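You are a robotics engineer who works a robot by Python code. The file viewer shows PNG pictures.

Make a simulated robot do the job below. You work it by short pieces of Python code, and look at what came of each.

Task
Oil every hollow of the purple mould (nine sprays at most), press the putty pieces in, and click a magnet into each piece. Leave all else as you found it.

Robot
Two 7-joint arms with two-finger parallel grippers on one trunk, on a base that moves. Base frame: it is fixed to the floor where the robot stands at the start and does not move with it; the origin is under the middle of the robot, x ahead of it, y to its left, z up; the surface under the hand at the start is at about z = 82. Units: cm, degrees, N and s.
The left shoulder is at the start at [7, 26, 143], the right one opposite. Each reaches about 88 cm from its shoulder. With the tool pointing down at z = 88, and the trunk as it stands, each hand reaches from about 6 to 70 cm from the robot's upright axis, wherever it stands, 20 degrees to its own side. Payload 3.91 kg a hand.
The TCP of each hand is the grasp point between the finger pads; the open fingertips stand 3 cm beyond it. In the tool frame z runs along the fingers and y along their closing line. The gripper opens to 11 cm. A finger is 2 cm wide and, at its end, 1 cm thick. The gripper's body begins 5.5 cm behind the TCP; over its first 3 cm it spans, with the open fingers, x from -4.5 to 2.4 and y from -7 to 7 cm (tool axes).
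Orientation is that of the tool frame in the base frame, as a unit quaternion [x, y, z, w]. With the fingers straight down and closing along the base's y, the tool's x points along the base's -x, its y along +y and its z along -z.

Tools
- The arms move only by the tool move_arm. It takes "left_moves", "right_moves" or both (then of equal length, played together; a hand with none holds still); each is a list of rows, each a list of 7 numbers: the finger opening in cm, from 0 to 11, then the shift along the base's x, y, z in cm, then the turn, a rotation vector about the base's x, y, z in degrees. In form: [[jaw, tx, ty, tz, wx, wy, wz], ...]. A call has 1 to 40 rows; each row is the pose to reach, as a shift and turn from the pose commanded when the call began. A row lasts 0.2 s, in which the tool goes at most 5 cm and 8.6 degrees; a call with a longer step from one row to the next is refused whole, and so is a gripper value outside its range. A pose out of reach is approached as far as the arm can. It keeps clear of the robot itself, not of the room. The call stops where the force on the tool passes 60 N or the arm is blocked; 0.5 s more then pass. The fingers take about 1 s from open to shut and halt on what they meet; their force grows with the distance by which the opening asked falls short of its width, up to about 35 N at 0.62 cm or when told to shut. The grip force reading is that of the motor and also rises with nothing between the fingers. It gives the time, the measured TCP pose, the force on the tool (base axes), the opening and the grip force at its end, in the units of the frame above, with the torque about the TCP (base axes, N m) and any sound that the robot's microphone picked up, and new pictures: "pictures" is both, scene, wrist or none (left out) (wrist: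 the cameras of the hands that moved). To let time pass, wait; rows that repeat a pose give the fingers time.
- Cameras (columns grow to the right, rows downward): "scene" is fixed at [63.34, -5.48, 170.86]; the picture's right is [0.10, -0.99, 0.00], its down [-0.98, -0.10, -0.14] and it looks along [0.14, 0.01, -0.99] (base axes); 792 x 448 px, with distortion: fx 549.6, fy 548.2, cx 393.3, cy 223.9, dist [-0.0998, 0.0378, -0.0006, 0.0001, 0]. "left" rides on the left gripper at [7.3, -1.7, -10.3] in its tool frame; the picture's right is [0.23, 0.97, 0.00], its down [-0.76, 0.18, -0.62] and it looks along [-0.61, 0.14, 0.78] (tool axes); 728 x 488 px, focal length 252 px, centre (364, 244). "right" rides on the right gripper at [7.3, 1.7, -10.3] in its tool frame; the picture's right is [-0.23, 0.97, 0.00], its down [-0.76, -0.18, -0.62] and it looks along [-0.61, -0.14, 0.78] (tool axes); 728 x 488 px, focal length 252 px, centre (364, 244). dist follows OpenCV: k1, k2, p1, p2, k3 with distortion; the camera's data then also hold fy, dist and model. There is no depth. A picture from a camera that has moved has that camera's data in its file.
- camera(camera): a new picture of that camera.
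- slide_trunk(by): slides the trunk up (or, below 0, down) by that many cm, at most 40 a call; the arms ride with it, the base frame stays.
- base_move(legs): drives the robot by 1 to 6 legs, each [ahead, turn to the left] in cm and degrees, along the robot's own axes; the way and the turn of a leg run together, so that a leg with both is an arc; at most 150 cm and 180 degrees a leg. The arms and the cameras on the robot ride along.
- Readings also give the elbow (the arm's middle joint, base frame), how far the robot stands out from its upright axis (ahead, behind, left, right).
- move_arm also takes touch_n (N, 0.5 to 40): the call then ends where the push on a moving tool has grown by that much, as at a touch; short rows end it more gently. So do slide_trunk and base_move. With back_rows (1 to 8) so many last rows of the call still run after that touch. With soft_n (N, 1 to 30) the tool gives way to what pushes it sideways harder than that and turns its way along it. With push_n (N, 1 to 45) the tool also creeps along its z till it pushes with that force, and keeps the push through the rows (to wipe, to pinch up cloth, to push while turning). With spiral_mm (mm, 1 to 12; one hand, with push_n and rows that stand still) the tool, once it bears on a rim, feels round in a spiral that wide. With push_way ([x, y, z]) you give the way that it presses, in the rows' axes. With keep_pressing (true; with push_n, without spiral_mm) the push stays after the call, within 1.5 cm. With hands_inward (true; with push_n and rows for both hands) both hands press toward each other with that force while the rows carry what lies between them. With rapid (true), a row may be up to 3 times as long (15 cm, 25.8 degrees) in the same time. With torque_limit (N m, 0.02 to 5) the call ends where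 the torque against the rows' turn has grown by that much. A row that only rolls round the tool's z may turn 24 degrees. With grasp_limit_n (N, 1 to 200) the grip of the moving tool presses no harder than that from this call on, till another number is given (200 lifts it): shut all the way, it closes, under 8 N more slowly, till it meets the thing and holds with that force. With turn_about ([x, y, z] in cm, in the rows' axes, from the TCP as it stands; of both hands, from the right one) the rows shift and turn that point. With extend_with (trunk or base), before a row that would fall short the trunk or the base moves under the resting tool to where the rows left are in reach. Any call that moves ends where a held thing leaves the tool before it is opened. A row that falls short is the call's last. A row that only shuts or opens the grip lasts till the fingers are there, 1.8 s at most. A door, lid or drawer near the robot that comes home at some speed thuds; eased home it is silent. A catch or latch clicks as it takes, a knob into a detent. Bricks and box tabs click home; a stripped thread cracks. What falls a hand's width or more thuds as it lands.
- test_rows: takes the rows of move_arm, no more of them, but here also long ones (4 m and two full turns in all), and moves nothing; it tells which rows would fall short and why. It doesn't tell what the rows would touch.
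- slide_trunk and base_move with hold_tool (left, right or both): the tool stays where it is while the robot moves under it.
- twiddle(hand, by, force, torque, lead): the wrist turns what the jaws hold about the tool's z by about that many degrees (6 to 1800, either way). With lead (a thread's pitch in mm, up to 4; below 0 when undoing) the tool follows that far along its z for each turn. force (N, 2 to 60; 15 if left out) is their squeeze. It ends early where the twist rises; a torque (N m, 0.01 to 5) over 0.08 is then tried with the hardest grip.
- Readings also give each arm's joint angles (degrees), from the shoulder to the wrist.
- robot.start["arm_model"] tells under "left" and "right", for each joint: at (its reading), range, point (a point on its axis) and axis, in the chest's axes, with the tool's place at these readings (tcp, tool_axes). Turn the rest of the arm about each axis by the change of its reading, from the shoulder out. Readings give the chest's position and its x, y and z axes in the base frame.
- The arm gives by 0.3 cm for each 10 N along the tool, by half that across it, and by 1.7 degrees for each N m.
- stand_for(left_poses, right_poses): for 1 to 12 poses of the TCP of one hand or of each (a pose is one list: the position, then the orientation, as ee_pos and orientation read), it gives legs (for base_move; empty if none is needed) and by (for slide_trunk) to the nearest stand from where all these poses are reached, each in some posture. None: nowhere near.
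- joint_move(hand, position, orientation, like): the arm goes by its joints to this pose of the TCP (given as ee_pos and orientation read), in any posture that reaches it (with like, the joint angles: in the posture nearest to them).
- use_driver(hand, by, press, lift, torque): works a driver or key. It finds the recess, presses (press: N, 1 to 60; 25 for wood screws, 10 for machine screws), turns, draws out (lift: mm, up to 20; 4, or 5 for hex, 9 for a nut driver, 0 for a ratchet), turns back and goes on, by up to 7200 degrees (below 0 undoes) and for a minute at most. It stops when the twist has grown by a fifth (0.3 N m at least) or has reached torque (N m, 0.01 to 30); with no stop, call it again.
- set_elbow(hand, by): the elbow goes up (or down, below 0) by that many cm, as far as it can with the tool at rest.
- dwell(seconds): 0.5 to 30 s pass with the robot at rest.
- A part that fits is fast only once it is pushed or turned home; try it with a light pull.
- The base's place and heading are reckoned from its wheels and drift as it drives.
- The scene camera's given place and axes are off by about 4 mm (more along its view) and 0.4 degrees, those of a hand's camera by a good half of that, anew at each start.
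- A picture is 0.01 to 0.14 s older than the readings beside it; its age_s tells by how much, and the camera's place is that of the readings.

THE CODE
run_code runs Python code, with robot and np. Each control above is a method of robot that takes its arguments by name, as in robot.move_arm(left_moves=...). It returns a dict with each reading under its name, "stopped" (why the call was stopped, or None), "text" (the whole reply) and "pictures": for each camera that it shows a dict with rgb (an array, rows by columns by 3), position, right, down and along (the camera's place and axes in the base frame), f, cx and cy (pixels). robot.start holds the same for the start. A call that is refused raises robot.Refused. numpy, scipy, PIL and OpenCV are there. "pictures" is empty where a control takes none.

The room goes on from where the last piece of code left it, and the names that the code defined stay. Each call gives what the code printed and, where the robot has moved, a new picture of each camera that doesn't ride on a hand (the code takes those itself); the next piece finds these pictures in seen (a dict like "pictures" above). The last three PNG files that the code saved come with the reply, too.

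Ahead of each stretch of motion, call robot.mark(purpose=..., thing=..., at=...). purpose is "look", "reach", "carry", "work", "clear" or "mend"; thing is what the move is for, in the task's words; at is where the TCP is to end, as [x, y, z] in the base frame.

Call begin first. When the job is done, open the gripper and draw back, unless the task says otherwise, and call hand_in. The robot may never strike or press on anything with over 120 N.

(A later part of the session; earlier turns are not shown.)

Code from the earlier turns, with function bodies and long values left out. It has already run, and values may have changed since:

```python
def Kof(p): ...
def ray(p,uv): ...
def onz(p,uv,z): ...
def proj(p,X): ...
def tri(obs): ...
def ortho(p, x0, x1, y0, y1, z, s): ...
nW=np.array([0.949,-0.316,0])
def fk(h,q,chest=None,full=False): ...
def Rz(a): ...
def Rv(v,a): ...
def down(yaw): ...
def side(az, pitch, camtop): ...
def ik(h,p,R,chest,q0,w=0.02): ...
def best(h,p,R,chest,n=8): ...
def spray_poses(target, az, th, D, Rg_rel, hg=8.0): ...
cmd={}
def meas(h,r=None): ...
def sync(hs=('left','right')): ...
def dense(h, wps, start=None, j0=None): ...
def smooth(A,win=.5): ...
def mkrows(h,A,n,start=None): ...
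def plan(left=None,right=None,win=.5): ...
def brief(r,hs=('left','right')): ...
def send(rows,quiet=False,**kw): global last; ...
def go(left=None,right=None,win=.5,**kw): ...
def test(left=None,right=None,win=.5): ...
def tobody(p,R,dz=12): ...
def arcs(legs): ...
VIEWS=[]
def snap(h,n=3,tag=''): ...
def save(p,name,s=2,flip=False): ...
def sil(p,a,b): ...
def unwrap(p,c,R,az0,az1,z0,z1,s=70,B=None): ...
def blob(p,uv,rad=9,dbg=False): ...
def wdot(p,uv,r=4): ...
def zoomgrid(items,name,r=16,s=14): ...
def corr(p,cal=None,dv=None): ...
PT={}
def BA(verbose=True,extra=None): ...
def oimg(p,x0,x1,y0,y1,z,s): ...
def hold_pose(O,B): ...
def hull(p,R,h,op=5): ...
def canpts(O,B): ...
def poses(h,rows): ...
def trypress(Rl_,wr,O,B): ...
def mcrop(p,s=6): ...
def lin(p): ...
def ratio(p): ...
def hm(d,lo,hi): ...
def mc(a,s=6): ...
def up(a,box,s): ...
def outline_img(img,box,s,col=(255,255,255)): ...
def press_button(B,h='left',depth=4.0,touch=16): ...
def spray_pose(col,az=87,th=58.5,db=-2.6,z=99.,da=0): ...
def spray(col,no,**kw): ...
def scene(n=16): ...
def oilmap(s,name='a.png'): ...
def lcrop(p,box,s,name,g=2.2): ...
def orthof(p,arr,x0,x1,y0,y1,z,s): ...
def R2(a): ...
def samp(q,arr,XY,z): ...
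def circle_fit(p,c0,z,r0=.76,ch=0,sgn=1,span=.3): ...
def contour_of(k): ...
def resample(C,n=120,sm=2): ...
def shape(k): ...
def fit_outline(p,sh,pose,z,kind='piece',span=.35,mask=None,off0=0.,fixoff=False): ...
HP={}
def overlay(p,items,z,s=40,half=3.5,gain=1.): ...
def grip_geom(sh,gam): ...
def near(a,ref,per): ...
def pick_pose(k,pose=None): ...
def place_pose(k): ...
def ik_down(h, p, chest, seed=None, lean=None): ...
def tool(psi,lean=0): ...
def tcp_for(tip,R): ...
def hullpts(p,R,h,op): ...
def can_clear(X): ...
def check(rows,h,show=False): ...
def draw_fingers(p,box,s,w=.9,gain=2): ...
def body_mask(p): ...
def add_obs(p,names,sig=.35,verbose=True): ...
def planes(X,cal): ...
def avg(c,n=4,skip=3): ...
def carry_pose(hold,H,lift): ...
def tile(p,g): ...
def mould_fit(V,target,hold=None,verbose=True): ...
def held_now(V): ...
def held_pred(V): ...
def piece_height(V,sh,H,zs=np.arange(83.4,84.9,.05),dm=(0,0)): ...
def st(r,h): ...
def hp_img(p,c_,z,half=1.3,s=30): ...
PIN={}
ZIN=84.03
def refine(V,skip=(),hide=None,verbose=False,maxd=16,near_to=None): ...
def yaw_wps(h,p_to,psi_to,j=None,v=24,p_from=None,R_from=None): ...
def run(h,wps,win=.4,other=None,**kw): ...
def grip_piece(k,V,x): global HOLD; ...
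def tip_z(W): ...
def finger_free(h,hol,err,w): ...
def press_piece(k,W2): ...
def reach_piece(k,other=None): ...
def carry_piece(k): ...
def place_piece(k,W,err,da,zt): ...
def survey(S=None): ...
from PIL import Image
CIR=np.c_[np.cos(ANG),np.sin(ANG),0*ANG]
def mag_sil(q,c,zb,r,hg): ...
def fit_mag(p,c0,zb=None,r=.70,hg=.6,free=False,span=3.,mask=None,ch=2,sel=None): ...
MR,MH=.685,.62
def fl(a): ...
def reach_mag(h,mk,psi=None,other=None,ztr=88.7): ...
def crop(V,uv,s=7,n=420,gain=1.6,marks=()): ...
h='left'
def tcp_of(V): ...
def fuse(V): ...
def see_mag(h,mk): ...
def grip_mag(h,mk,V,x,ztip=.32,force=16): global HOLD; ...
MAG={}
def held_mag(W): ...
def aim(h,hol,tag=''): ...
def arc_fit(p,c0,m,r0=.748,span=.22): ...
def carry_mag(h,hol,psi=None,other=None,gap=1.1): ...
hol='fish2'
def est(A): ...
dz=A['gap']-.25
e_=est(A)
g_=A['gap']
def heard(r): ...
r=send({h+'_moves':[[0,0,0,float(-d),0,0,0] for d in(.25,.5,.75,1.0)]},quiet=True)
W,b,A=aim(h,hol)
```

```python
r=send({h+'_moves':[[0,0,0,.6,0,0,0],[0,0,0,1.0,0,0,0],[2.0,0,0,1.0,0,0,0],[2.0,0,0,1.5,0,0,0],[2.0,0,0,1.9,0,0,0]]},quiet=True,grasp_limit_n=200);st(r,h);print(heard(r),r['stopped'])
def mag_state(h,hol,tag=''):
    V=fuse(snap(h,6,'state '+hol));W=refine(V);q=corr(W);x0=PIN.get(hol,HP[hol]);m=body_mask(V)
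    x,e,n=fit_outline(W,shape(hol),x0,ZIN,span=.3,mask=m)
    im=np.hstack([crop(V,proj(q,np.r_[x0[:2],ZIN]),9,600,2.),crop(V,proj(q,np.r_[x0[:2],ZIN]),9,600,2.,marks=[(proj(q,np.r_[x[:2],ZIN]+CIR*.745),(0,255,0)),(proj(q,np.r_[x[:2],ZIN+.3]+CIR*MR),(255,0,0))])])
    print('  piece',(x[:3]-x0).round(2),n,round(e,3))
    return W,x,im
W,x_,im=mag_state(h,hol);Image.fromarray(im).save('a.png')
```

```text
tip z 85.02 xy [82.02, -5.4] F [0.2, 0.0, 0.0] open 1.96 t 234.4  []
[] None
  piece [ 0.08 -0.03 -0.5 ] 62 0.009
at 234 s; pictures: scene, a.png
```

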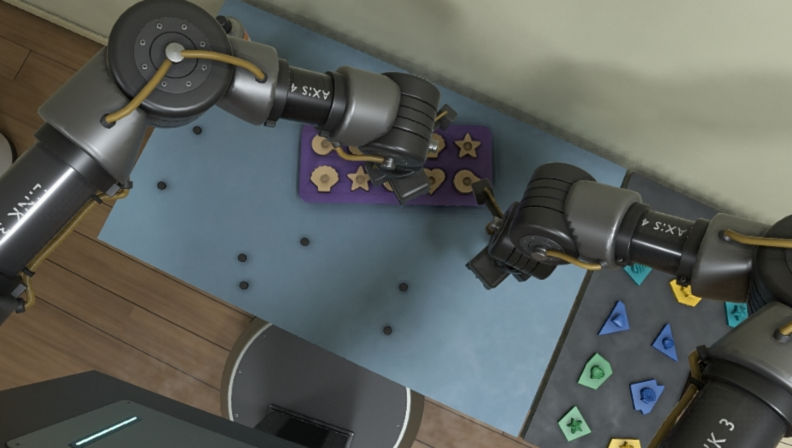

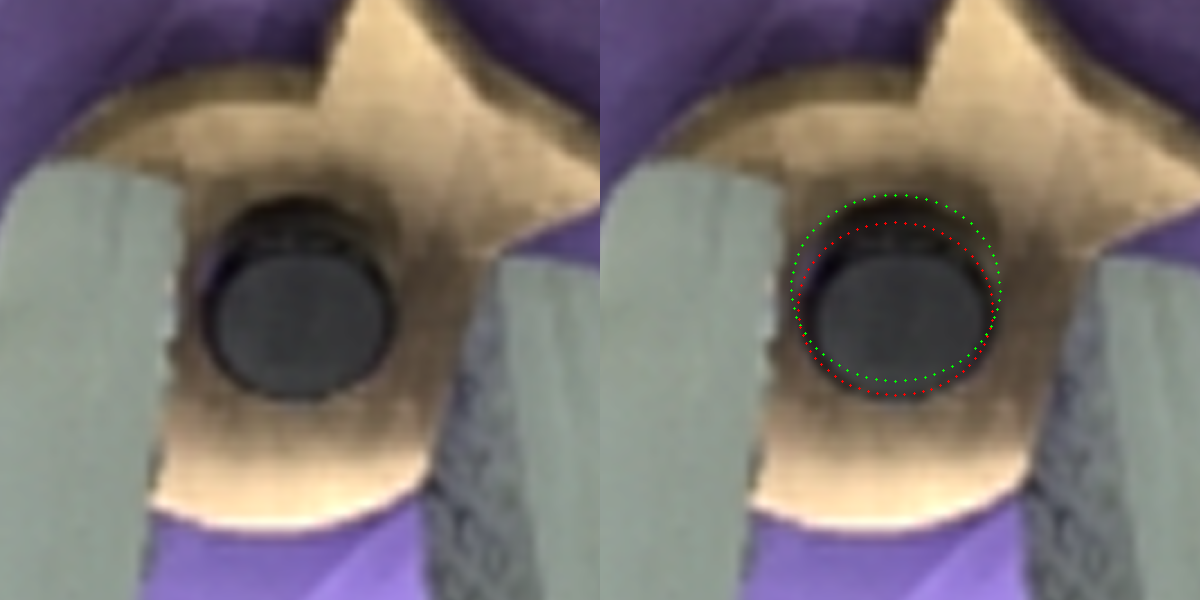

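```python
P_,R_=tcp_of(W);print(P_, x_)
r=send({h+'_moves':[[0,0,0,0,0,0,0]]},quiet=True,grasp_limit_n=200);assert r[h+'_opening']<.3
r=send({h+'_moves':[[0,0,0,float(-d),0,0,0] for d in(.45,.9,1.3,1.7,2.1,2.1,2.1)]},quiet=True);st(r,h);print(heard(r),r['stopped']);print(r['text'][:400])
```

```text
[82.12682801 -5.47502502 87.9628394 ] [ 82.03058102  -5.3636786  -86.18263215   0.006137  ]
   tip z 84.48 xy [81.95, -5.43] F [-1.3, 4.6, 37.5] open 0.01 t 236.7  ['left_mean force: [-0.78, 4.24, 37.64]', 'right_mean force: [0.25, 0.03, -0.12]', 'heard: snap']
['heard: snap'] None
time: 236.7
left_ee_pos: [81.95, -5.43, 87.48]
left_orientation: [0.875, -0.484, 0.002, -0.002]
left_wrist_force: [-1.3, 4.6, 37.5]
left_mean force: [-0.78, 4.24, 37.64]
left_moment: [0.16, 0.08, 0.01]
left_opening: 0.01
left_gripper_force: 27.6
left_joint angles: [82.8, -13.1, -121.3, 68.8, -60.0, 3.4, -50.2]
left_elbow: [80.56, 15.08, 125.49]
right_ee_pos: [70.6, -21.33, 89.5]
right_orientation:
at 237 s; pictures: scene
```

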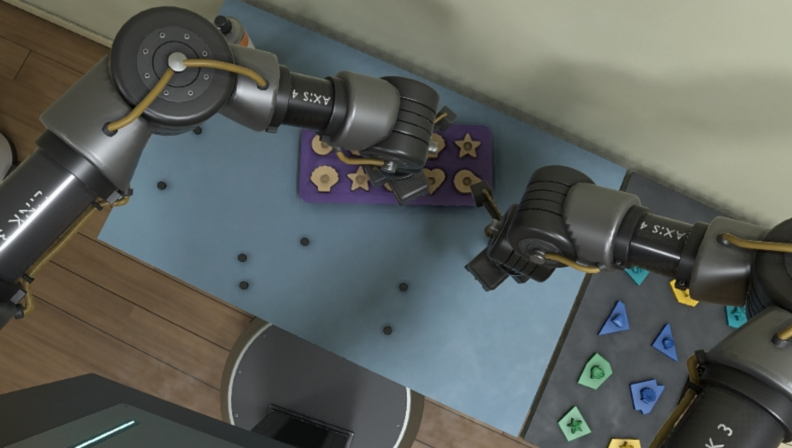

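```python
MAG['fish2']='m3'
def set_mag(h,hol,A):
    e_=est(A);dz=A['gap']-.28;assert np.linalg.norm(e_)<.6 and .5<A['gap']<1.6
    r=send({h+'_moves':[[0,*fl(e_*a),float(-dz*s),0,0,0] for a,s in((.7,.35),(1,.75),(1,1))]},quiet=True);assert abs(r[h+'_wrist_force'][2])<3.5
    W,b,A=aim(h,hol);e_=est(A);g_=A['gap'];assert np.linalg.norm(e_)<.3 and 0<g_<.6
    r=send({h+'_moves':[[0,*fl(e_),float(-d),0,0,0] for d in(.02,g_*.7,g_+.12,g_+.28)]},quiet=True);st(r,h)
    W,b,A=aim(h,hol);Image.fromarray(W['img']).save('a.png')
    return r,W,A
def click_mag(h,hol,mk):
    r=send({h+'_moves':[[2.0,0,0,0,0,0,0],[2.0,0,0,.45,0,0,0],[2.0,0,0,.85,0,0,0]]},quiet=True,grasp_limit_n=200);assert not r['stopped'],r['stopped']
    W,x_,im=mag_state(h,hol);Image.fromarray(im).save('b.png');P_,R_=tcp_of(W)
    best_=min(((fit_mag(W,x_,ZIN,MR,hh,span=3,mask=body_mask(W),ch=0),hh) for hh in(.35,)),key=lambda a:a[0][1])
    print('  loose magnet at',(best_[0][0][:2]-x_[:2]).round(2),round(best_[0][1],2),'tip z %.2f'%(P_[2]-3),heard(r))
    return W,x_,P_[2]-3,best_[0]
def press_mag(h,hol,mk,zt):
    robot.mark(purpose='work',thing='magnet, click it into the putty '+shape(hol),at=fl(np.r_[cmd[h][0][:2],87.4]))
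    assert zt>84.6
    r=send({h+'_moves':[[0,0,0,0,0,0,0]]},quiet=True,grasp_limit_n=200);assert r[h+'_opening']<.3
    D=zt-84.96+2.1
    r=send({h+'_moves':[[0,0,0,float(-D*s),0,0,0] for s in(.22,.43,.62,.81,1,1,1)]},quiet=True);st(r,h)
    ok=any('snap' in l for l in heard(r))
    if ok: MAG[hol]=mk
    return ok
mk='m5';hol='heart1'
V,x=reach_mag(h,mk);S=survey();G=grip_mag(h,mk,V,x);W,b,A=carry_mag(h,hol);Image.fromarray(W['img']).save('a.png');save(W,'w.png')
```

```text
m5 seen [-0.17 -0.01] rms 0.12 tip z 83.93 (cmd 83.94) off [-0.12  0.11] q [78.9, 12.9, -126.3, 129.6, -65.1, -32.7, -22.0]
   scene fish1 [-0.05  0.06  0.47];   scene conch2 hidden;   scene shell1 [0.08 0.11 1.25];   scene shell2 [ 0.   -0.05 -1.03];   scene star2 [ 0.03 -0.04 -0.4 ];   scene star1 hidden;   scene heart2 [ 0.01  0.12 -0.3 ];   scene heart1 [0.03 0.03 0.64];   scene conch1 [ 0.05 -0.02 -0.04];   scene fish2 [ 0.05 -0.06  0.13];
  gripped 1.25 force 14.6 F [-0.6, -0.2, 0.8] moved [0.   0.09] rms 0.18 bottom centre in tool [0.069 0.101 3.436]
  carried: open 1.25 q [83.5, -11.9, -120.4, 58.2, -61.5, 9.2, -60.9]
  aim heart1 feat 4 shift [ 0.19 -0.04 -0.04] gap 1.08 | map [-0.33 -0.05] outline [-0.31 -0.02] 64 0.009 arc [-0.32 -0.03] 19 | slip [0.01 0.  ] 0.22
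at 244 s; pictures: scene, a.png, w.png
```

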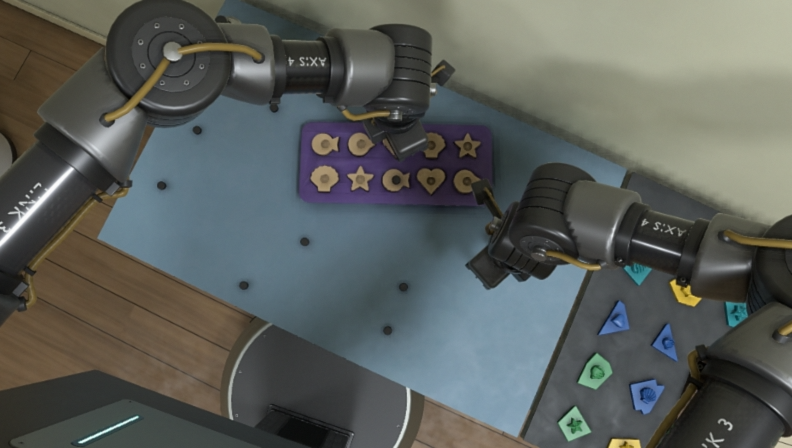

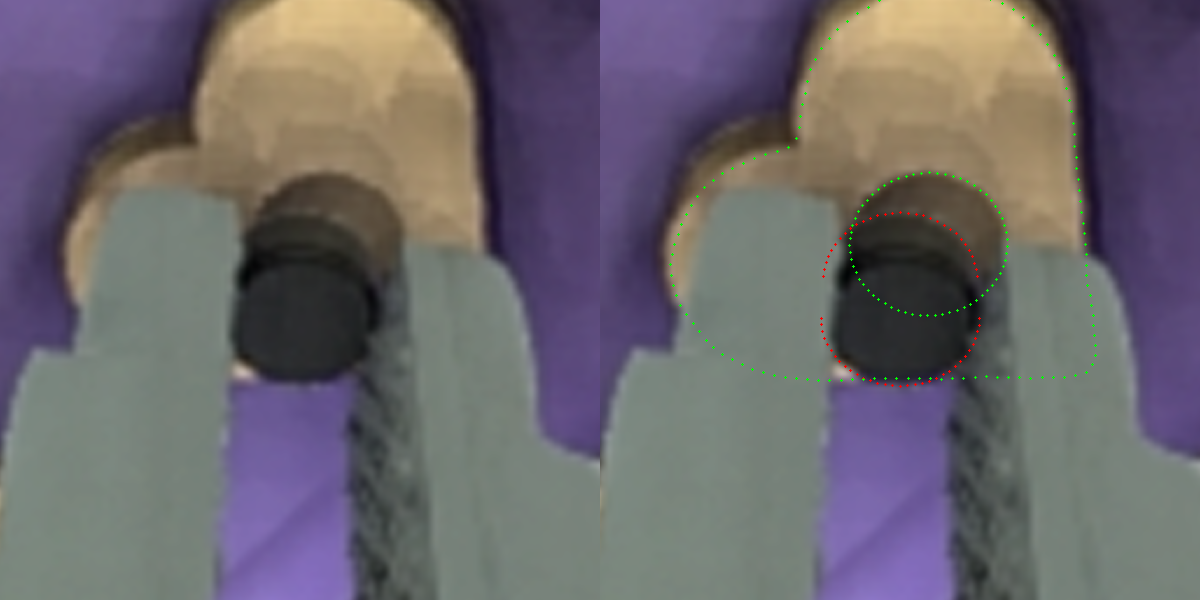

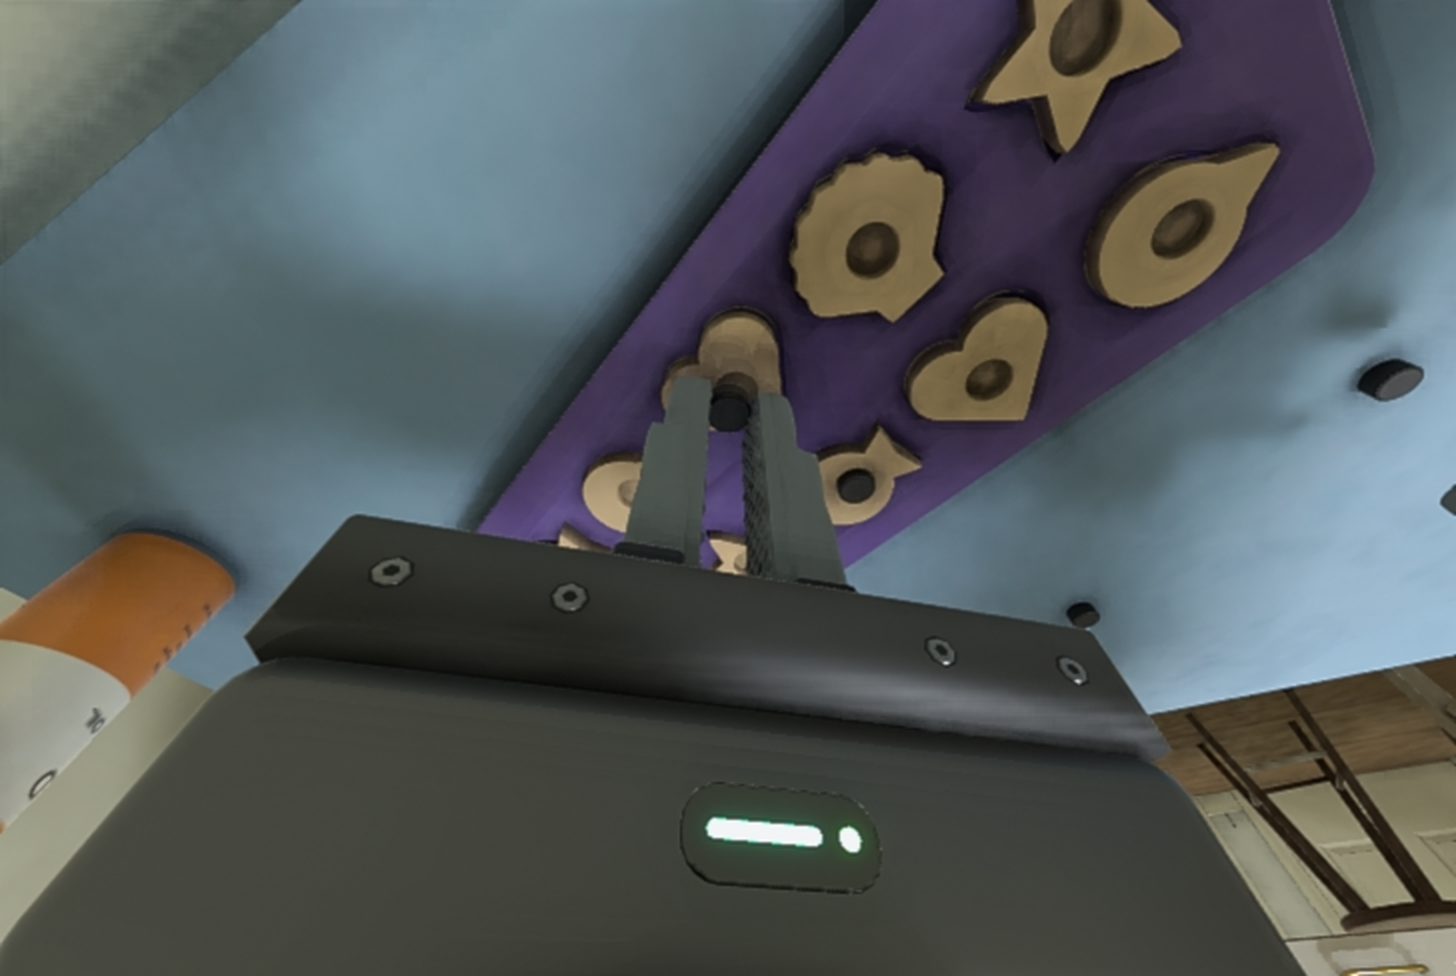

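```python
r,W,A=set_mag(h,hol,A)
```

```text
aim heart1 feat 3 shift [ 0.12 -0.01  0.01] gap 0.19 | map [0.14 0.04] outline [0.16 0.06] 63 0.009 arc [0.14 0.04] 0 | slip [0.02 0.01] 0.23
   tip z 84.36 xy [87.85, -4.64] F [-0.6, 0.8, 2.9] open 1.25 t 246.1  []
  aim heart1 feat 4 shift [ 0.2  -0.04  0.03] gap -0.06 | map [-0.06 -0.  ] outline [-0.    0.06] 46 0.01 arc [-0.06 -0.  ] 0 | slip [-0.01 -0.  ] 0.41
at 246 s; pictures: scene, a.png
```

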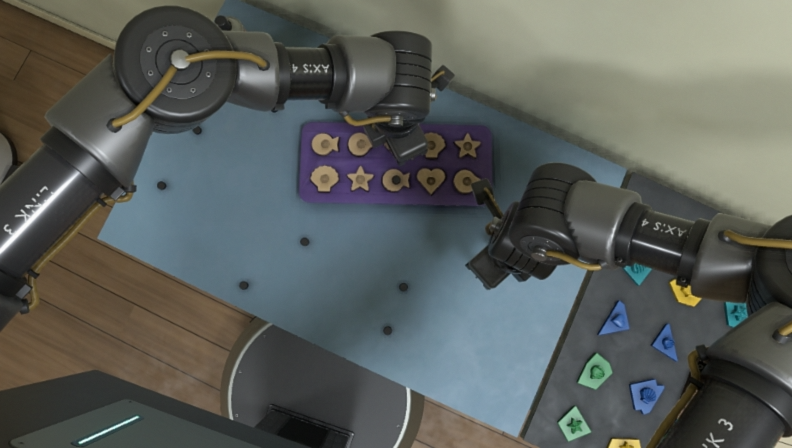

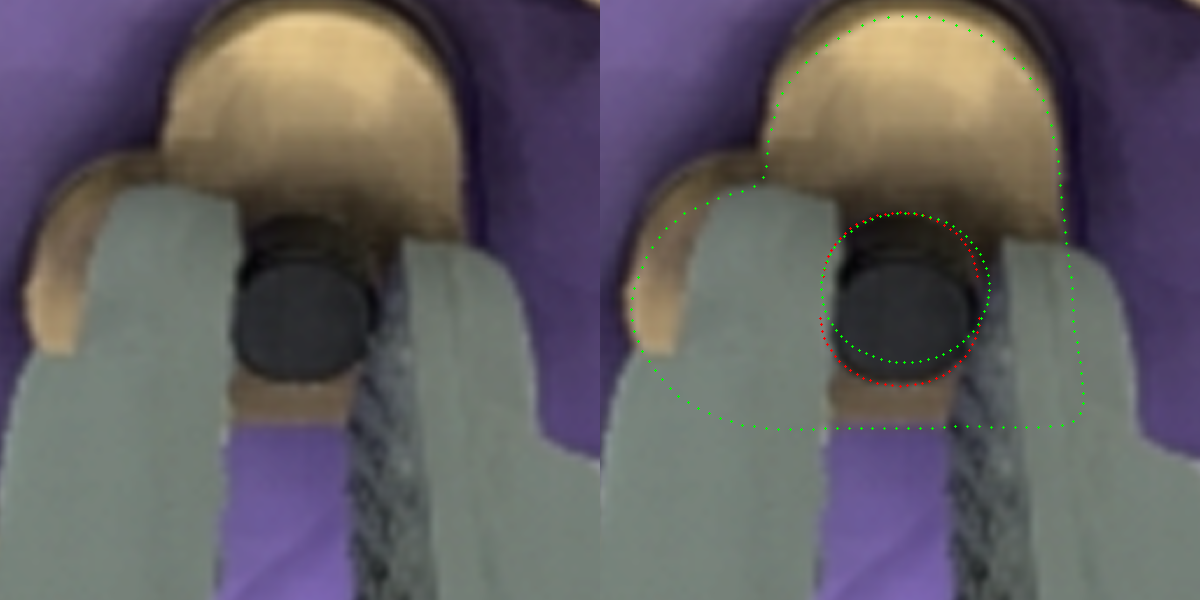

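```python
r=send({h+'_moves':[[0,0,0,-.1,0,0,0],[0,0,0,-.2,0,0,0]]},quiet=True);st(r,h);print(r[h+'_moment'])
W,b,A=aim(h,hol);Image.fromarray(W['img']).save('a.png')
```

```text
tip z 84.17 xy [87.78, -4.76] F [-1.5, -0.5, 2.2] open 1.25 t 246.8  ['heard: snap']
[0.02, 0.01, 0.03]
  aim heart1 feat 3 shift [ 0.2  -0.03 -0.02] gap -0.34 | map [-0.05 -0.01] outline [0.07 0.04] 44 0.01 arc [-0.05 -0.01] 0 | slip [-0.07  0.02] 0.59
at 247 s; pictures: scene, a.png
```

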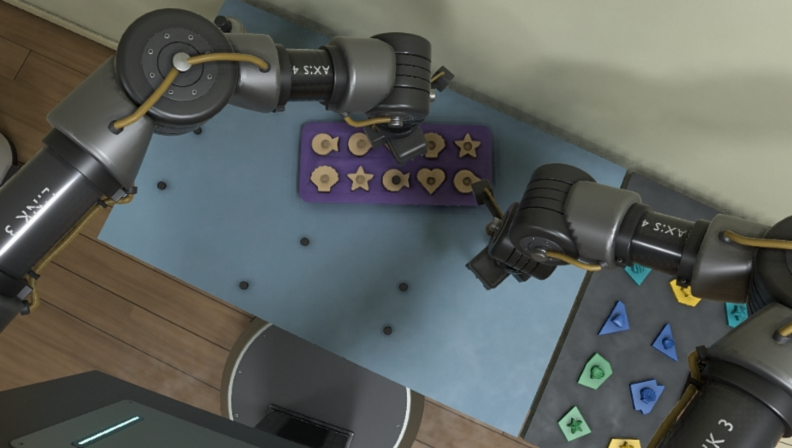

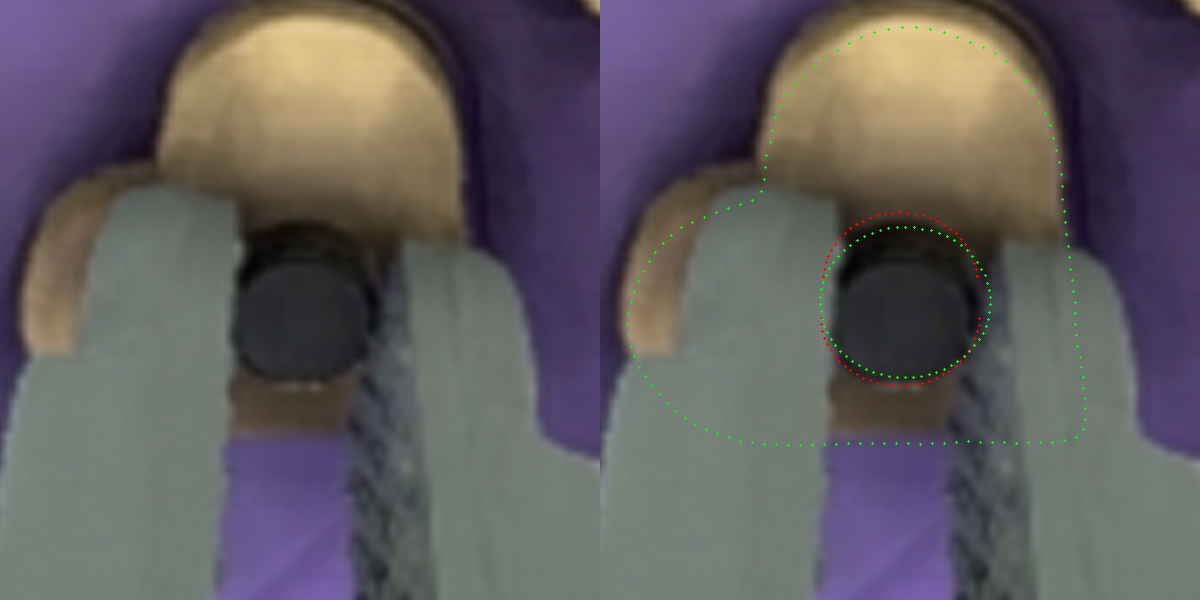

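```python
robot.mark(purpose='work',thing='magnet, click it into the putty heart',at=fl(np.r_[cmd[h][0][:2],87.1]))
r=send({h+'_moves':[[0,0,0,-.3,0,0,0],[0,0,0,-.6,0,0,0]]},quiet=True);st(r,h);print(heard(r))
MAG[hol]=mk
robot.mark(purpose='clear',thing='magnet',at=fl(np.r_[cmd[h][0][:2],88.0]))
r=send({h+'_moves':[[0,0,0,.55,0,0,0],[2.2,0,0,.55,0,0,0],[2.2,0,0,1.1,0,0,0],[2.2,0,0,1.6,0,0,0]]},quiet=True,grasp_limit_n=200);st(r,h);print(heard(r),r['stopped'])
W,x_,im=mag_state(h,hol)
def mag_height(W,hol,dbg=False):
    """height of the magnet's top over the putty, from its far top rim, taking it as centred in the piece"""
    m=body_mask(W);x0=PIN.get(hol,HP[hol]);x,e,n=fit_outline(W,shape(hol),x0,ZIN,span=.3,mask=m);q=corr(W)
    U,nn,far=mag_sil(q,x,ZIN,MR,.3);v=x[:2]-q['position'][:2];dist=np.linalg.norm(v);v/=dist;sel=(CIR[:,:2]@v)>.15
    xm,em=fit_mag(W,x,ZIN,MR,.3,span=2.5,mask=m,ch=0,sel=sel);d=xm[:2]-x[:2]
    tn=dist/(q['position'][2]-ZIN-.3)
    return round(.3+d@v/tn,2),round(float(np.cross(v,d)),2),round(em,2),round(tn,2),n
print('heart1',mag_height(W,'heart1'),'fish2',mag_height(W,'fish2'))
Wf=refine([v for v in VIEWS if v['tag']=='state fish2'][0]);print('fish2 before snap',mag_height(Wf,'fish2'))
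q=corr(W);Image.fromarray(np.hstack([im[:,:600],crop(W,proj(q,np.r_[PIN['fish2'][:2],ZIN]),9,600,1.5)])).save('a.png')
```

```text
tip z 84.13 xy [87.8, -4.76] F [-0.9, 0.2, 14.8] open 1.25 t 247.4  ['heard: pop']
['heard: pop']
   tip z 85.10 xy [87.83, -4.5] F [0.3, 0.3, 0.3] open 2.15 t 249.0  []
[] None
  piece [ 0.07 -0.01 -0.61] 57 0.009
heart1 (np.float64(0.3), 0.01, np.float64(0.19), np.float64(0.53), 66) fish2 (np.float64(0.31), -0.0, np.float64(0.08), np.float64(0.87), 67)
fish2 before snap (np.float64(0.43), 0.01, np.float64(0.16), np.float64(0.56), 67)
at 249 s; pictures: scene, a.png
```

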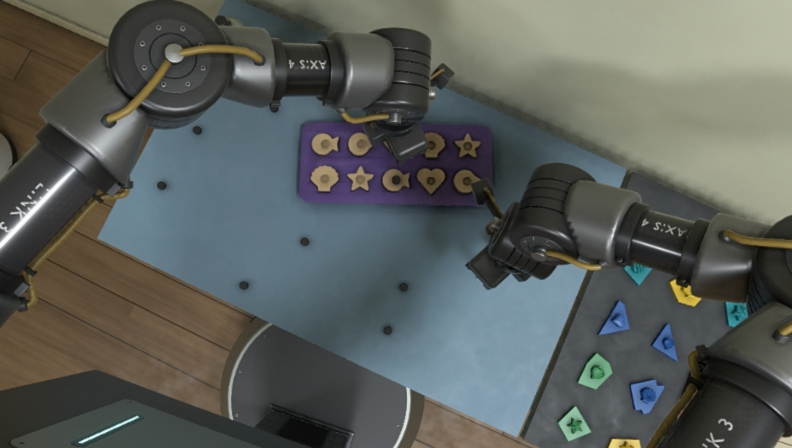

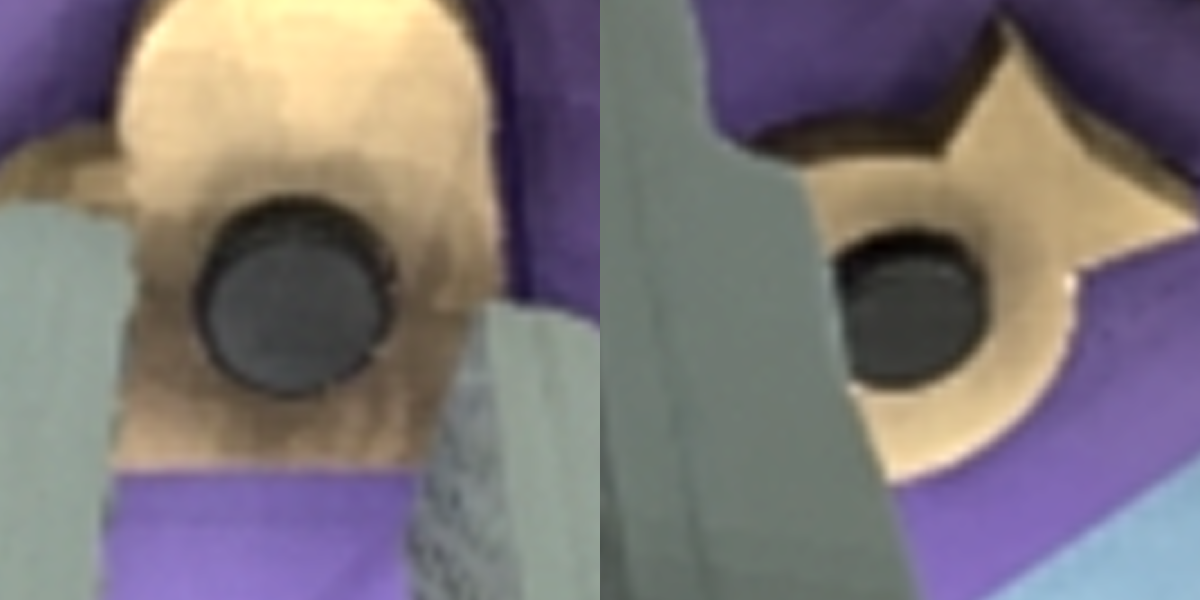

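```python
del MAG[hol]
P_,R_=tcp_of(W);print(P_,x_)
robot.mark(purpose='work',thing='magnet, click it into the putty heart',at=fl(np.r_[cmd[h][0][:2],87.35]))
r=send({h+'_moves':[[0,0,0,0,0,0,0]]},quiet=True,grasp_limit_n=200);assert r[h+'_opening']<.3
d=x_[:2]-P_[:2];zt=P_[2]-3;D=zt-84.33+.75
r=send({h+'_moves':[[0,*fl(d),float(-D*s),0,0,0] for s in(.25,.5,.75,1,1)]},quiet=True);st(r,h);print(heard(r))
```

```text
[87.99708617 -4.61946661 88.08288288] [ 87.9515798   -4.84666187 184.43064607   0.03042212]
   tip z 84.52 xy [87.76, -4.89] F [-1.7, 2.0, 21.2] open 0.0 t 250.8  ['heard: snap']
['heard: snap']
at 251 s; pictures: scene
```

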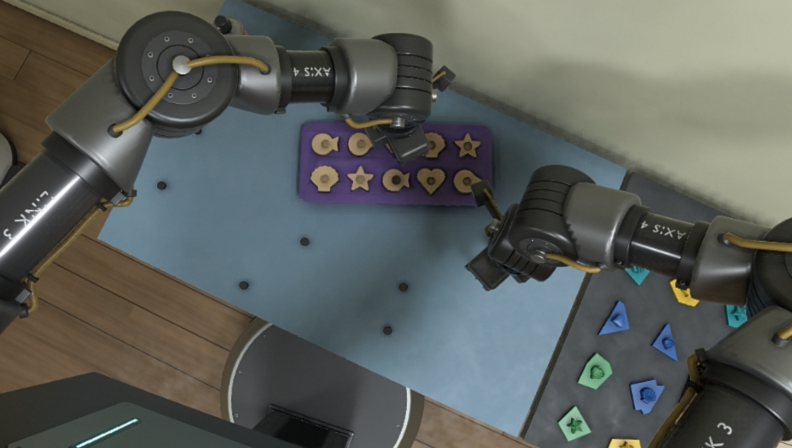

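```python
MAG[hol]=mk
SOUNDS=[];_send=send
def send(rows,quiet=False,**kw):
    r=_send(rows,quiet,**kw)
    for l in r['text'].split('\n'):
        if l.startswith('heard'): SOUNDS.append((r['time'],l));print('   >>',r['time'],l)
    return r
def set_mag(h,hol,A):
    e_=est(A);dz=A['gap']-.28;assert np.linalg.norm(e_)<.6 and .5<A['gap']<1.6
    r=send({h+'_moves':[[0,*fl(e_*a),float(-dz*s),0,0,0] for a,s in((.7,.35),(1,.75),(1,1))]},quiet=True);assert abs(r[h+'_wrist_force'][2])<3.5
    W,b,A=aim(h,hol);e_=est(A)*.85;g_=A['gap'];assert np.linalg.norm(e_)<.3 and 0<g_<.6
    r=send({h+'_moves':[[0,*fl(e_),float(-d),0,0,0] for d in(.02,g_*.7,g_+.14,g_+.33)]},quiet=True);st(r,h)
    W,b,A=aim(h,hol);Image.fromarray(W['img']).save('a.png')
    return r,W,A
def let_go(h,hol):
    r=send({h+'_moves':[[2.1,0,0,0,0,0,0],[2.1,0,0,.5,0,0,0],[2.1,0,0,.95,0,0,0]]},quiet=True,grasp_limit_n=200);assert not r['stopped'],r['stopped']
    W,x_,im=mag_state(h,hol);Image.fromarray(im).save('b.png');P_,R_=tcp_of(W);mh=mag_height(W,hol)
    print('  let go: tip z %.2f'%(P_[2]-3),'magnet height/side/rms',[float(v) for v in mh[:3]])
    return W,x_,mh
def press_mag(h,hol,W,x_):
    P_,R_=tcp_of(W);zt=P_[2]-3;assert zt>84.65;n0=len(SOUNDS)
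    robot.mark(purpose='work',thing='magnet, click it into the putty '+shape(hol),at=fl(np.r_[x_[:2],87.35]))
    r=send({h+'_moves':[[0,0,0,0,0,0,0]]},quiet=True,grasp_limit_n=200);assert r[h+'_opening']<.3
    d=x_[:2]-P_[:2];D=zt-84.33+.7
    r=send({h+'_moves':[[0,*fl(d),float(-D*s),0,0,0] for s in(.25,.5,.75,1,1)]},quiet=True);st(r,h)
    return [s[1] for s in SOUNDS[n0:]]
mk='m6';hol='star2'
V,x=reach_mag(h,mk);S=survey();G=grip_mag(h,mk,V,x);W,b,A=carry_mag(h,hol);r,W,A=set_mag(h,hol,A)
```

```text
m6 seen [-0.16  0.  ] rms 0.09 tip z 83.99 (cmd 83.94) off [-0.1   0.02] q [75.5, 5.1, -127.5, 133.3, -70.3, -36.8, -8.3]
   scene fish1 [-0.04  0.06  0.48];   scene conch2 hidden;   scene shell1 [0.09 0.11 1.24];   scene shell2 [ 0.01 -0.05 -0.86];   scene star2 [ 0.03 -0.04 -0.35];   scene star1 [ 0.06 -0.05 -0.19];   scene heart2 [ 0.02  0.12 -0.41];   scene heart1 [0.03 0.   0.04];   scene conch1 [ 0.06 -0.02  0.04];   scene fish2 [ 0.05 -0.06  0.1 ];
  gripped 1.27 force 17.0 F [0.3, 0.3, -0.6] moved [-0.09  0.02] rms 0.27 bottom centre in tool [-0.057  0.1    3.353]
  carried: open 1.27 q [84.3, -2.5, -117.0, 85.0, -62.9, -3.6, -47.0]
  aim star2 feat 4 shift [ 0.09 -0.04 -0.03] gap 1.16 | map [-0.12  0.02] outline [-0.11  0.04] 54 0.01 arc [-0.1  0. ] 18 | slip [-0.01 -0.  ] 0.23
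  aim star2 feat 4 shift [ 0.11 -0.03 -0.06] gap 0.15 | map [-0.04 -0.  ] outline [-0.05 -0.03] 43 0.011 arc [-0.04 -0.  ] 0 | slip [-0.01  0.  ] 0.62
   tip z 84.07 xy [81.47, 0.52] F [-1.3, 1.7, 0.8] open 1.27 t 260.9  []
  aim star2 feat 4 shift [ 0.16  0.01 -0.06] gap -0.33 | map [-0.01  0.01] outline [ 0.   -0.02] 42 0.011 arc [-0.01  0.01] 0 | slip [-0.05  0.04] 0.3
at 261 s; pictures: scene, a.png
```

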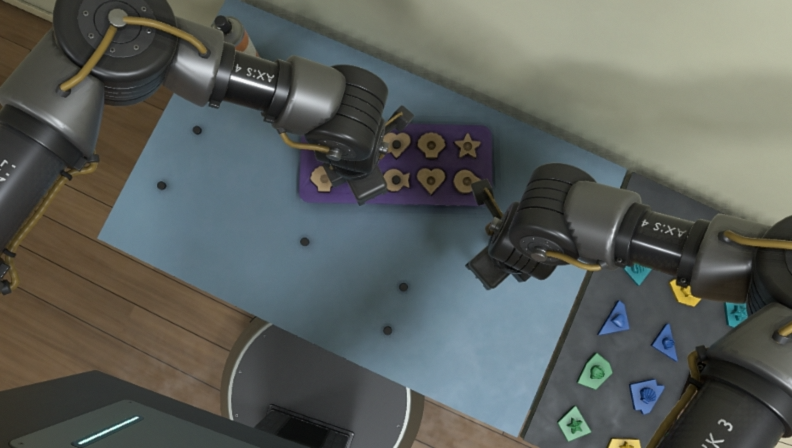

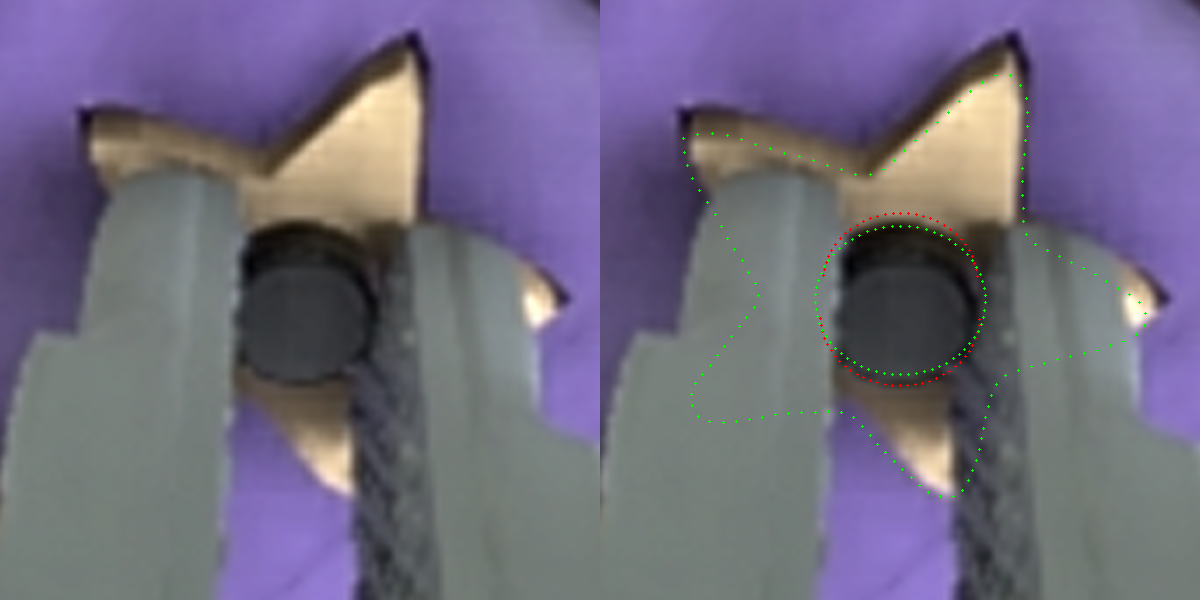

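```python
W,x_,mh=let_go(h,hol)
assert abs(mh[1])<.12 and .15<mh[0]<.58
s_=press_mag(h,hol,W,x_)
if s_==['heard: snap']: MAG[hol]=mk
print(MAG)
# look ahead (nothing moves): wrist angles for the three far-left magnets
for mk2,psis in(('m2',(-238,-260)),('m1',(-238,-260,-280,-300)),('m0',(-270,-285,-300,-315))):
    for ps in psis:
        Hh=hullpts(np.r_[PT[mk2][:2],85.35],tool(ps),'left',2.8);low=Hh[Hh[:,2]<100.5]
        print(mk2,ps,'can gap %.1f'%(np.linalg.norm(low[:,:2]-[99.45,21.65],axis=1).min()-2.5),'wall u %.1f'%(Hh[:,:2]@nW[:2]).max())
```

```text
piece [0.01 0.01 0.87] 54 0.01
  let go: tip z 84.99 magnet height/side/rms [0.41, -0.0, 0.16]
   >> 264.1 heard: snap
   tip z 84.41 xy [81.45, 0.6] F [1.8, 1.0, 20.9] open 0.0 t 264.1  ['heard: snap']
{'fish2': 'm3', 'heart1': 'm5', 'star2': 'm6'}
m2 -238 can gap 12.7 wall u 72.4
m2 -260 can gap 14.6 wall u 70.5
m1 -238 can gap 1.7 wall u 83.3
m1 -260 can gap 4.2 wall u 81.5
m1 -280 can gap 5.1 wall u 80.1
m1 -300 can gap 5.6 wall u 80.2
m0 -270 can gap 0.5 wall u 89.0
m0 -285 can gap 1.3 wall u 88.7
m0 -300 can gap 1.0 wall u 88.9
m0 -315 can gap 1.5 wall u 89.0
at 264 s; pictures: scene, b.png
```

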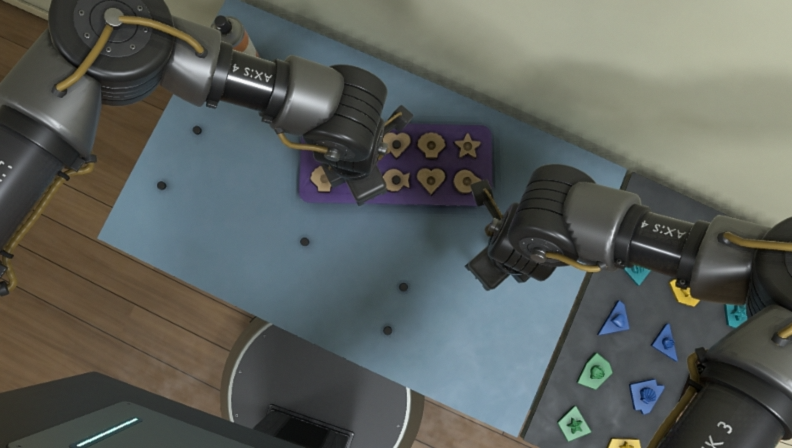

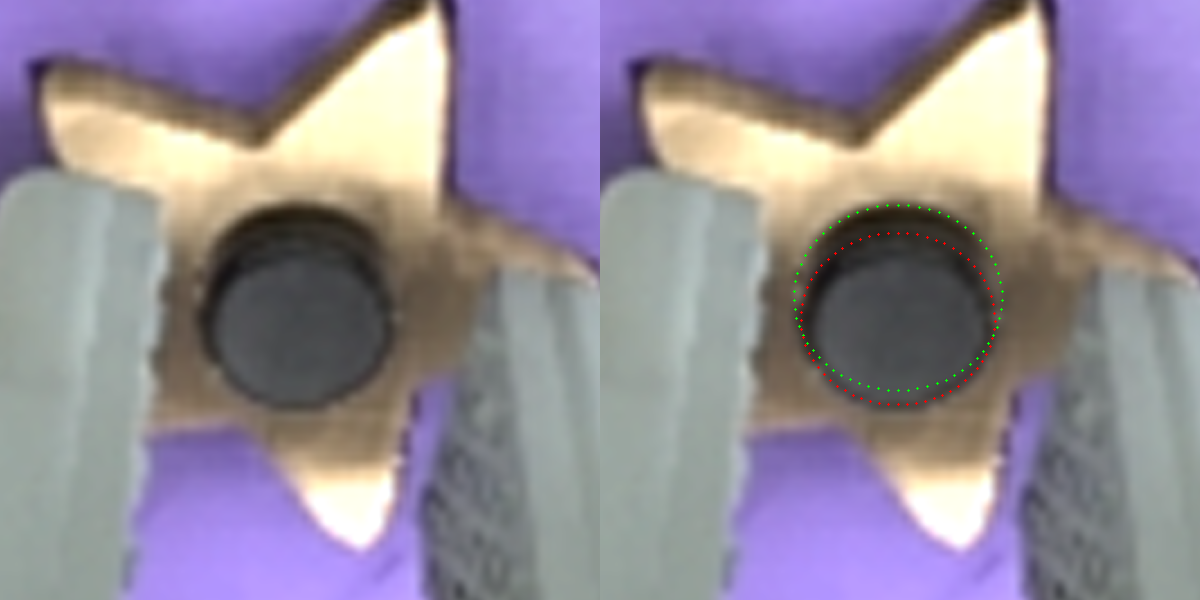

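```python
mk='m2';hol='conch1'
V,x=reach_mag(h,mk,psi=-255);S=survey();G=grip_mag(h,mk,V,x);W,b,A=carry_mag(h,hol);r,W,A=set_mag(h,hol,A)
```

```text
m2 seen [-0.07  0.06] rms 0.11 tip z 84.12 (cmd 83.94) off [-0.41  0.12] q [83.5, 47.7, -125.8, 121.2, -55.7, -23.8, -84.9]
   scene fish1 [-0.04  0.06  0.47];   scene conch2 hidden;   scene shell1 [0.09 0.11 1.34];   scene shell2 [ 0.01 -0.05 -0.8 ];   scene star2 [ 0.01  0.   -0.57];   scene star1 [ 0.06 -0.05 -0.24];   scene heart2 [ 0.01  0.12 -0.35];   scene heart1 [ 0.04 -0.    0.2 ];   scene conch1 [ 0.06 -0.02 -0.14];   scene fish2 [ 0.05 -0.06  0.08];
  gripped 1.29 force 14.6 F [-0.5, 0.0, -1.0] moved [-0.31 -0.07] rms 0.4 bottom centre in tool [0.12  0.108 3.193]
  carried: open 1.29 q [82.4, -1.3, -115.3, 71.6, -63.8, 0.4, -77.6]
  aim conch1 feat 4 shift [ 0.05 -0.02  0.03] gap 1.19 | map [-0.34 -0.07] outline [-0.34 -0.07] 63 0.009 arc [-0.36 -0.06] 24 | slip [0.02 0.  ] 0.22
  aim conch1 feat 4 shift [ 0.18 -0.    0.04] gap 0.23 | map [0.1  0.05] outline [0.13 0.07] 51 0.012 arc [0.1  0.05] 0 | slip [ 0. -0.] 0.36
   tip z 84.05 xy [87.34, 1.03] F [1.1, -1.7, 3.7] open 1.29 t 274.0  []
  aim conch1 feat 4 shift [ 0.15 -0.   -0.03] gap -0.16 | map [0.08 0.06] outline [ 0.06 -0.01] 43 0.01 arc [0.08 0.06] 0 | slip [0.01 0.02] 0.45
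at 274 s; pictures: scene, a.png
```

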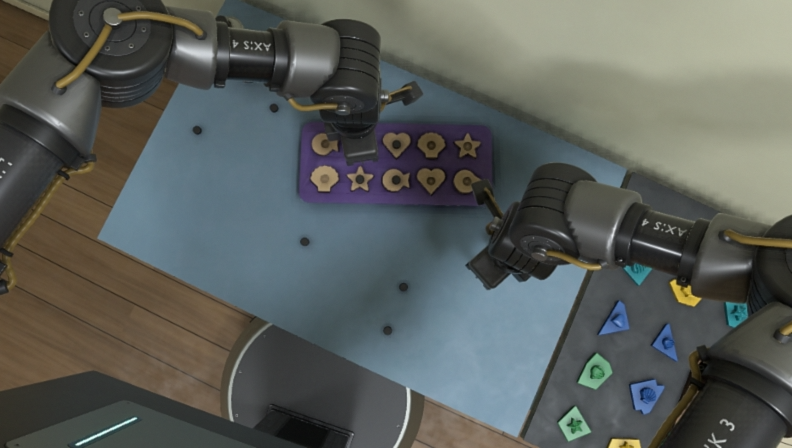

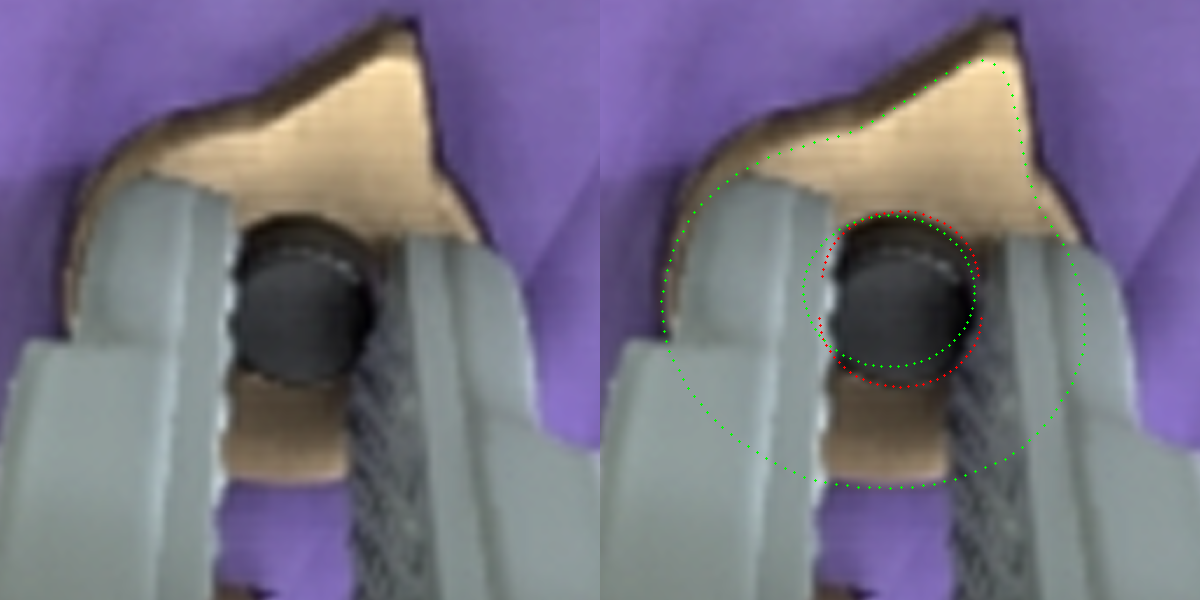

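```python
W,x_,mh=let_go(h,hol)
assert abs(mh[1])<.1 and .15<mh[0]<.55
s_=press_mag(h,hol,W,x_)
if s_==['heard: snap']: MAG[hol]=mk
print(MAG)
```

```text
piece [-0.03 -0.07 -0.98] 52 0.01
  let go: tip z 84.76 magnet height/side/rms [0.49, -0.02, 0.22]
   >> 277.6 heard: snap
   tip z 84.45 xy [87.19, 0.92] F [-1.2, 2.1, 19.7] open 0.0 t 277.6  ['heard: snap']
{'fish2': 'm3', 'heart1': 'm5', 'star2': 'm6', 'conch1': 'm2'}
at 278 s; pictures: scene, b.png
```

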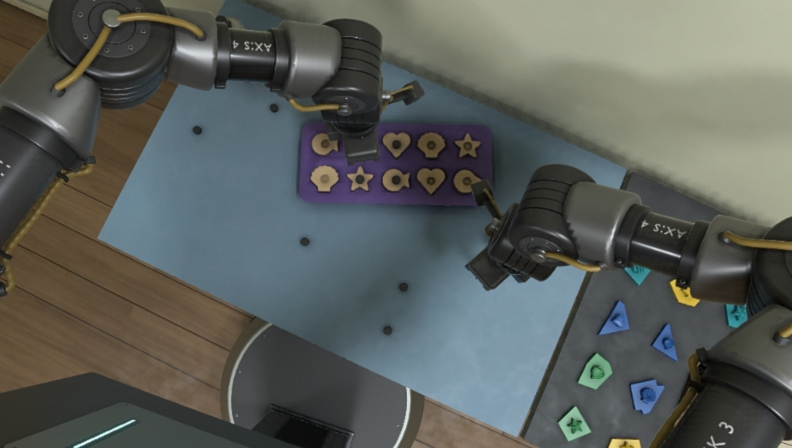

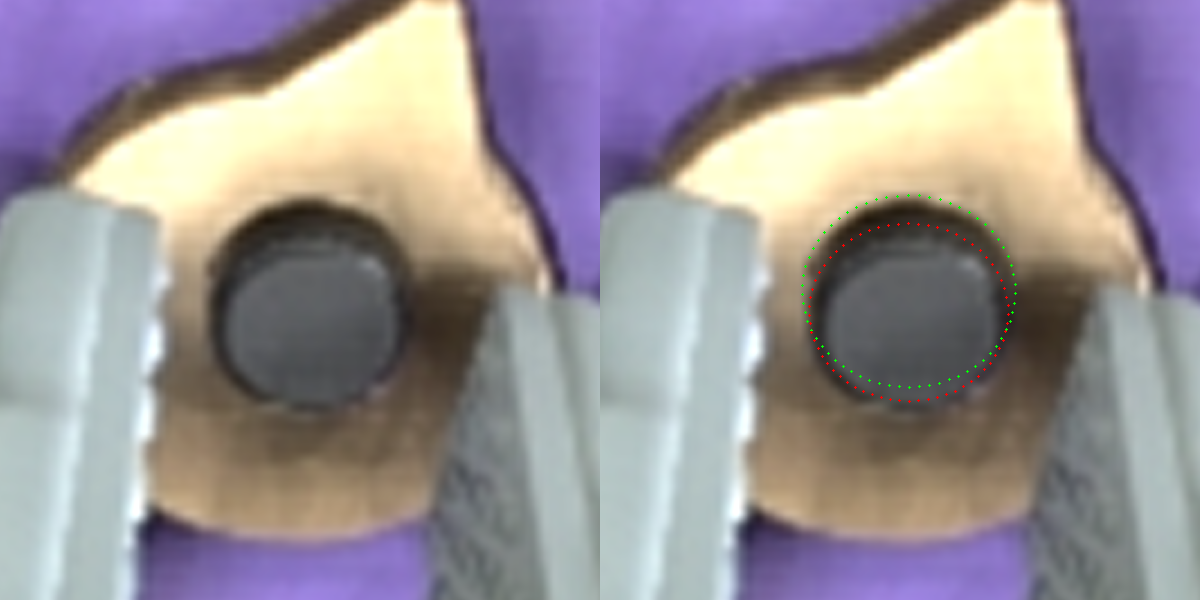

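```python
mk='m1';hol='shell2'
V,x=reach_mag(h,mk,psi=-282);S=survey();G=grip_mag(h,mk,V,x);W,b,A=carry_mag(h,hol);r,W,A=set_mag(h,hol,A);save(V,'v.png')
```

```text
m1 seen [-0.09  0.06] rms 0.11 tip z 83.98 (cmd 83.94) off [-0.31  0.  ] q [85.4, 37.9, -123.6, 100.8, -54.4, -10.2, -118.5]
   scene fish1 [-0.04  0.06  0.5 ];   scene conch2 hidden;   scene shell1 [0.09 0.11 1.32];   scene shell2 [ 0.01 -0.05 -0.74];   scene star2 [ 0.01  0.   -0.6 ];   scene star1 [ 0.06 -0.05 -0.25];   scene heart2 [ 0.01  0.12 -0.33];   scene heart1 [0.03 0.   0.08];   scene conch1 [ 0.02 -0.09 -0.51];   scene fish2 [ 0.05 -0.05  0.19];
  gripped 1.3 force 15.6 F [0.5, 1.2, 0.7] moved [-0.22  0.08] rms 0.15 bottom centre in tool [-0.205  0.079  3.358]
  carried: open 1.3 q [82.1, 6.3, -114.4, 93.8, -65.2, -9.6, -92.2]
  aim shell2 feat 3 shift [ 0.11 -0.02  0.03] gap 1.03 | map [-0.42  0.2 ] outline [-0.41  0.13] 64 0.025 arc [-0.42  0.16] 14 | slip [-0.02  0.  ] 0.26
  aim shell2 feat 3 shift [ 0.1  -0.01 -0.09] gap 0.26 | map [ 0.13 -0.14] outline [ 0.16 -0.16] 63 0.013 arc [ 0.16 -0.23] 15 | slip [-0.02 -0.  ] 0.36
   tip z 84.32 xy [81.06, 6.06] F [-0.3, -0.2, 4.6] open 1.3 t 286.5  []
  aim shell2 feat 3 shift [ 0.11 -0.06 -0.01] gap -0.07 | map [0.05 0.06] outline [ 0.02 -0.01] 67 0.027 arc [0.05 0.06] 0 | slip [-0.01 -0.  ] 0.39
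at 287 s; pictures: scene, a.png, v.png
```

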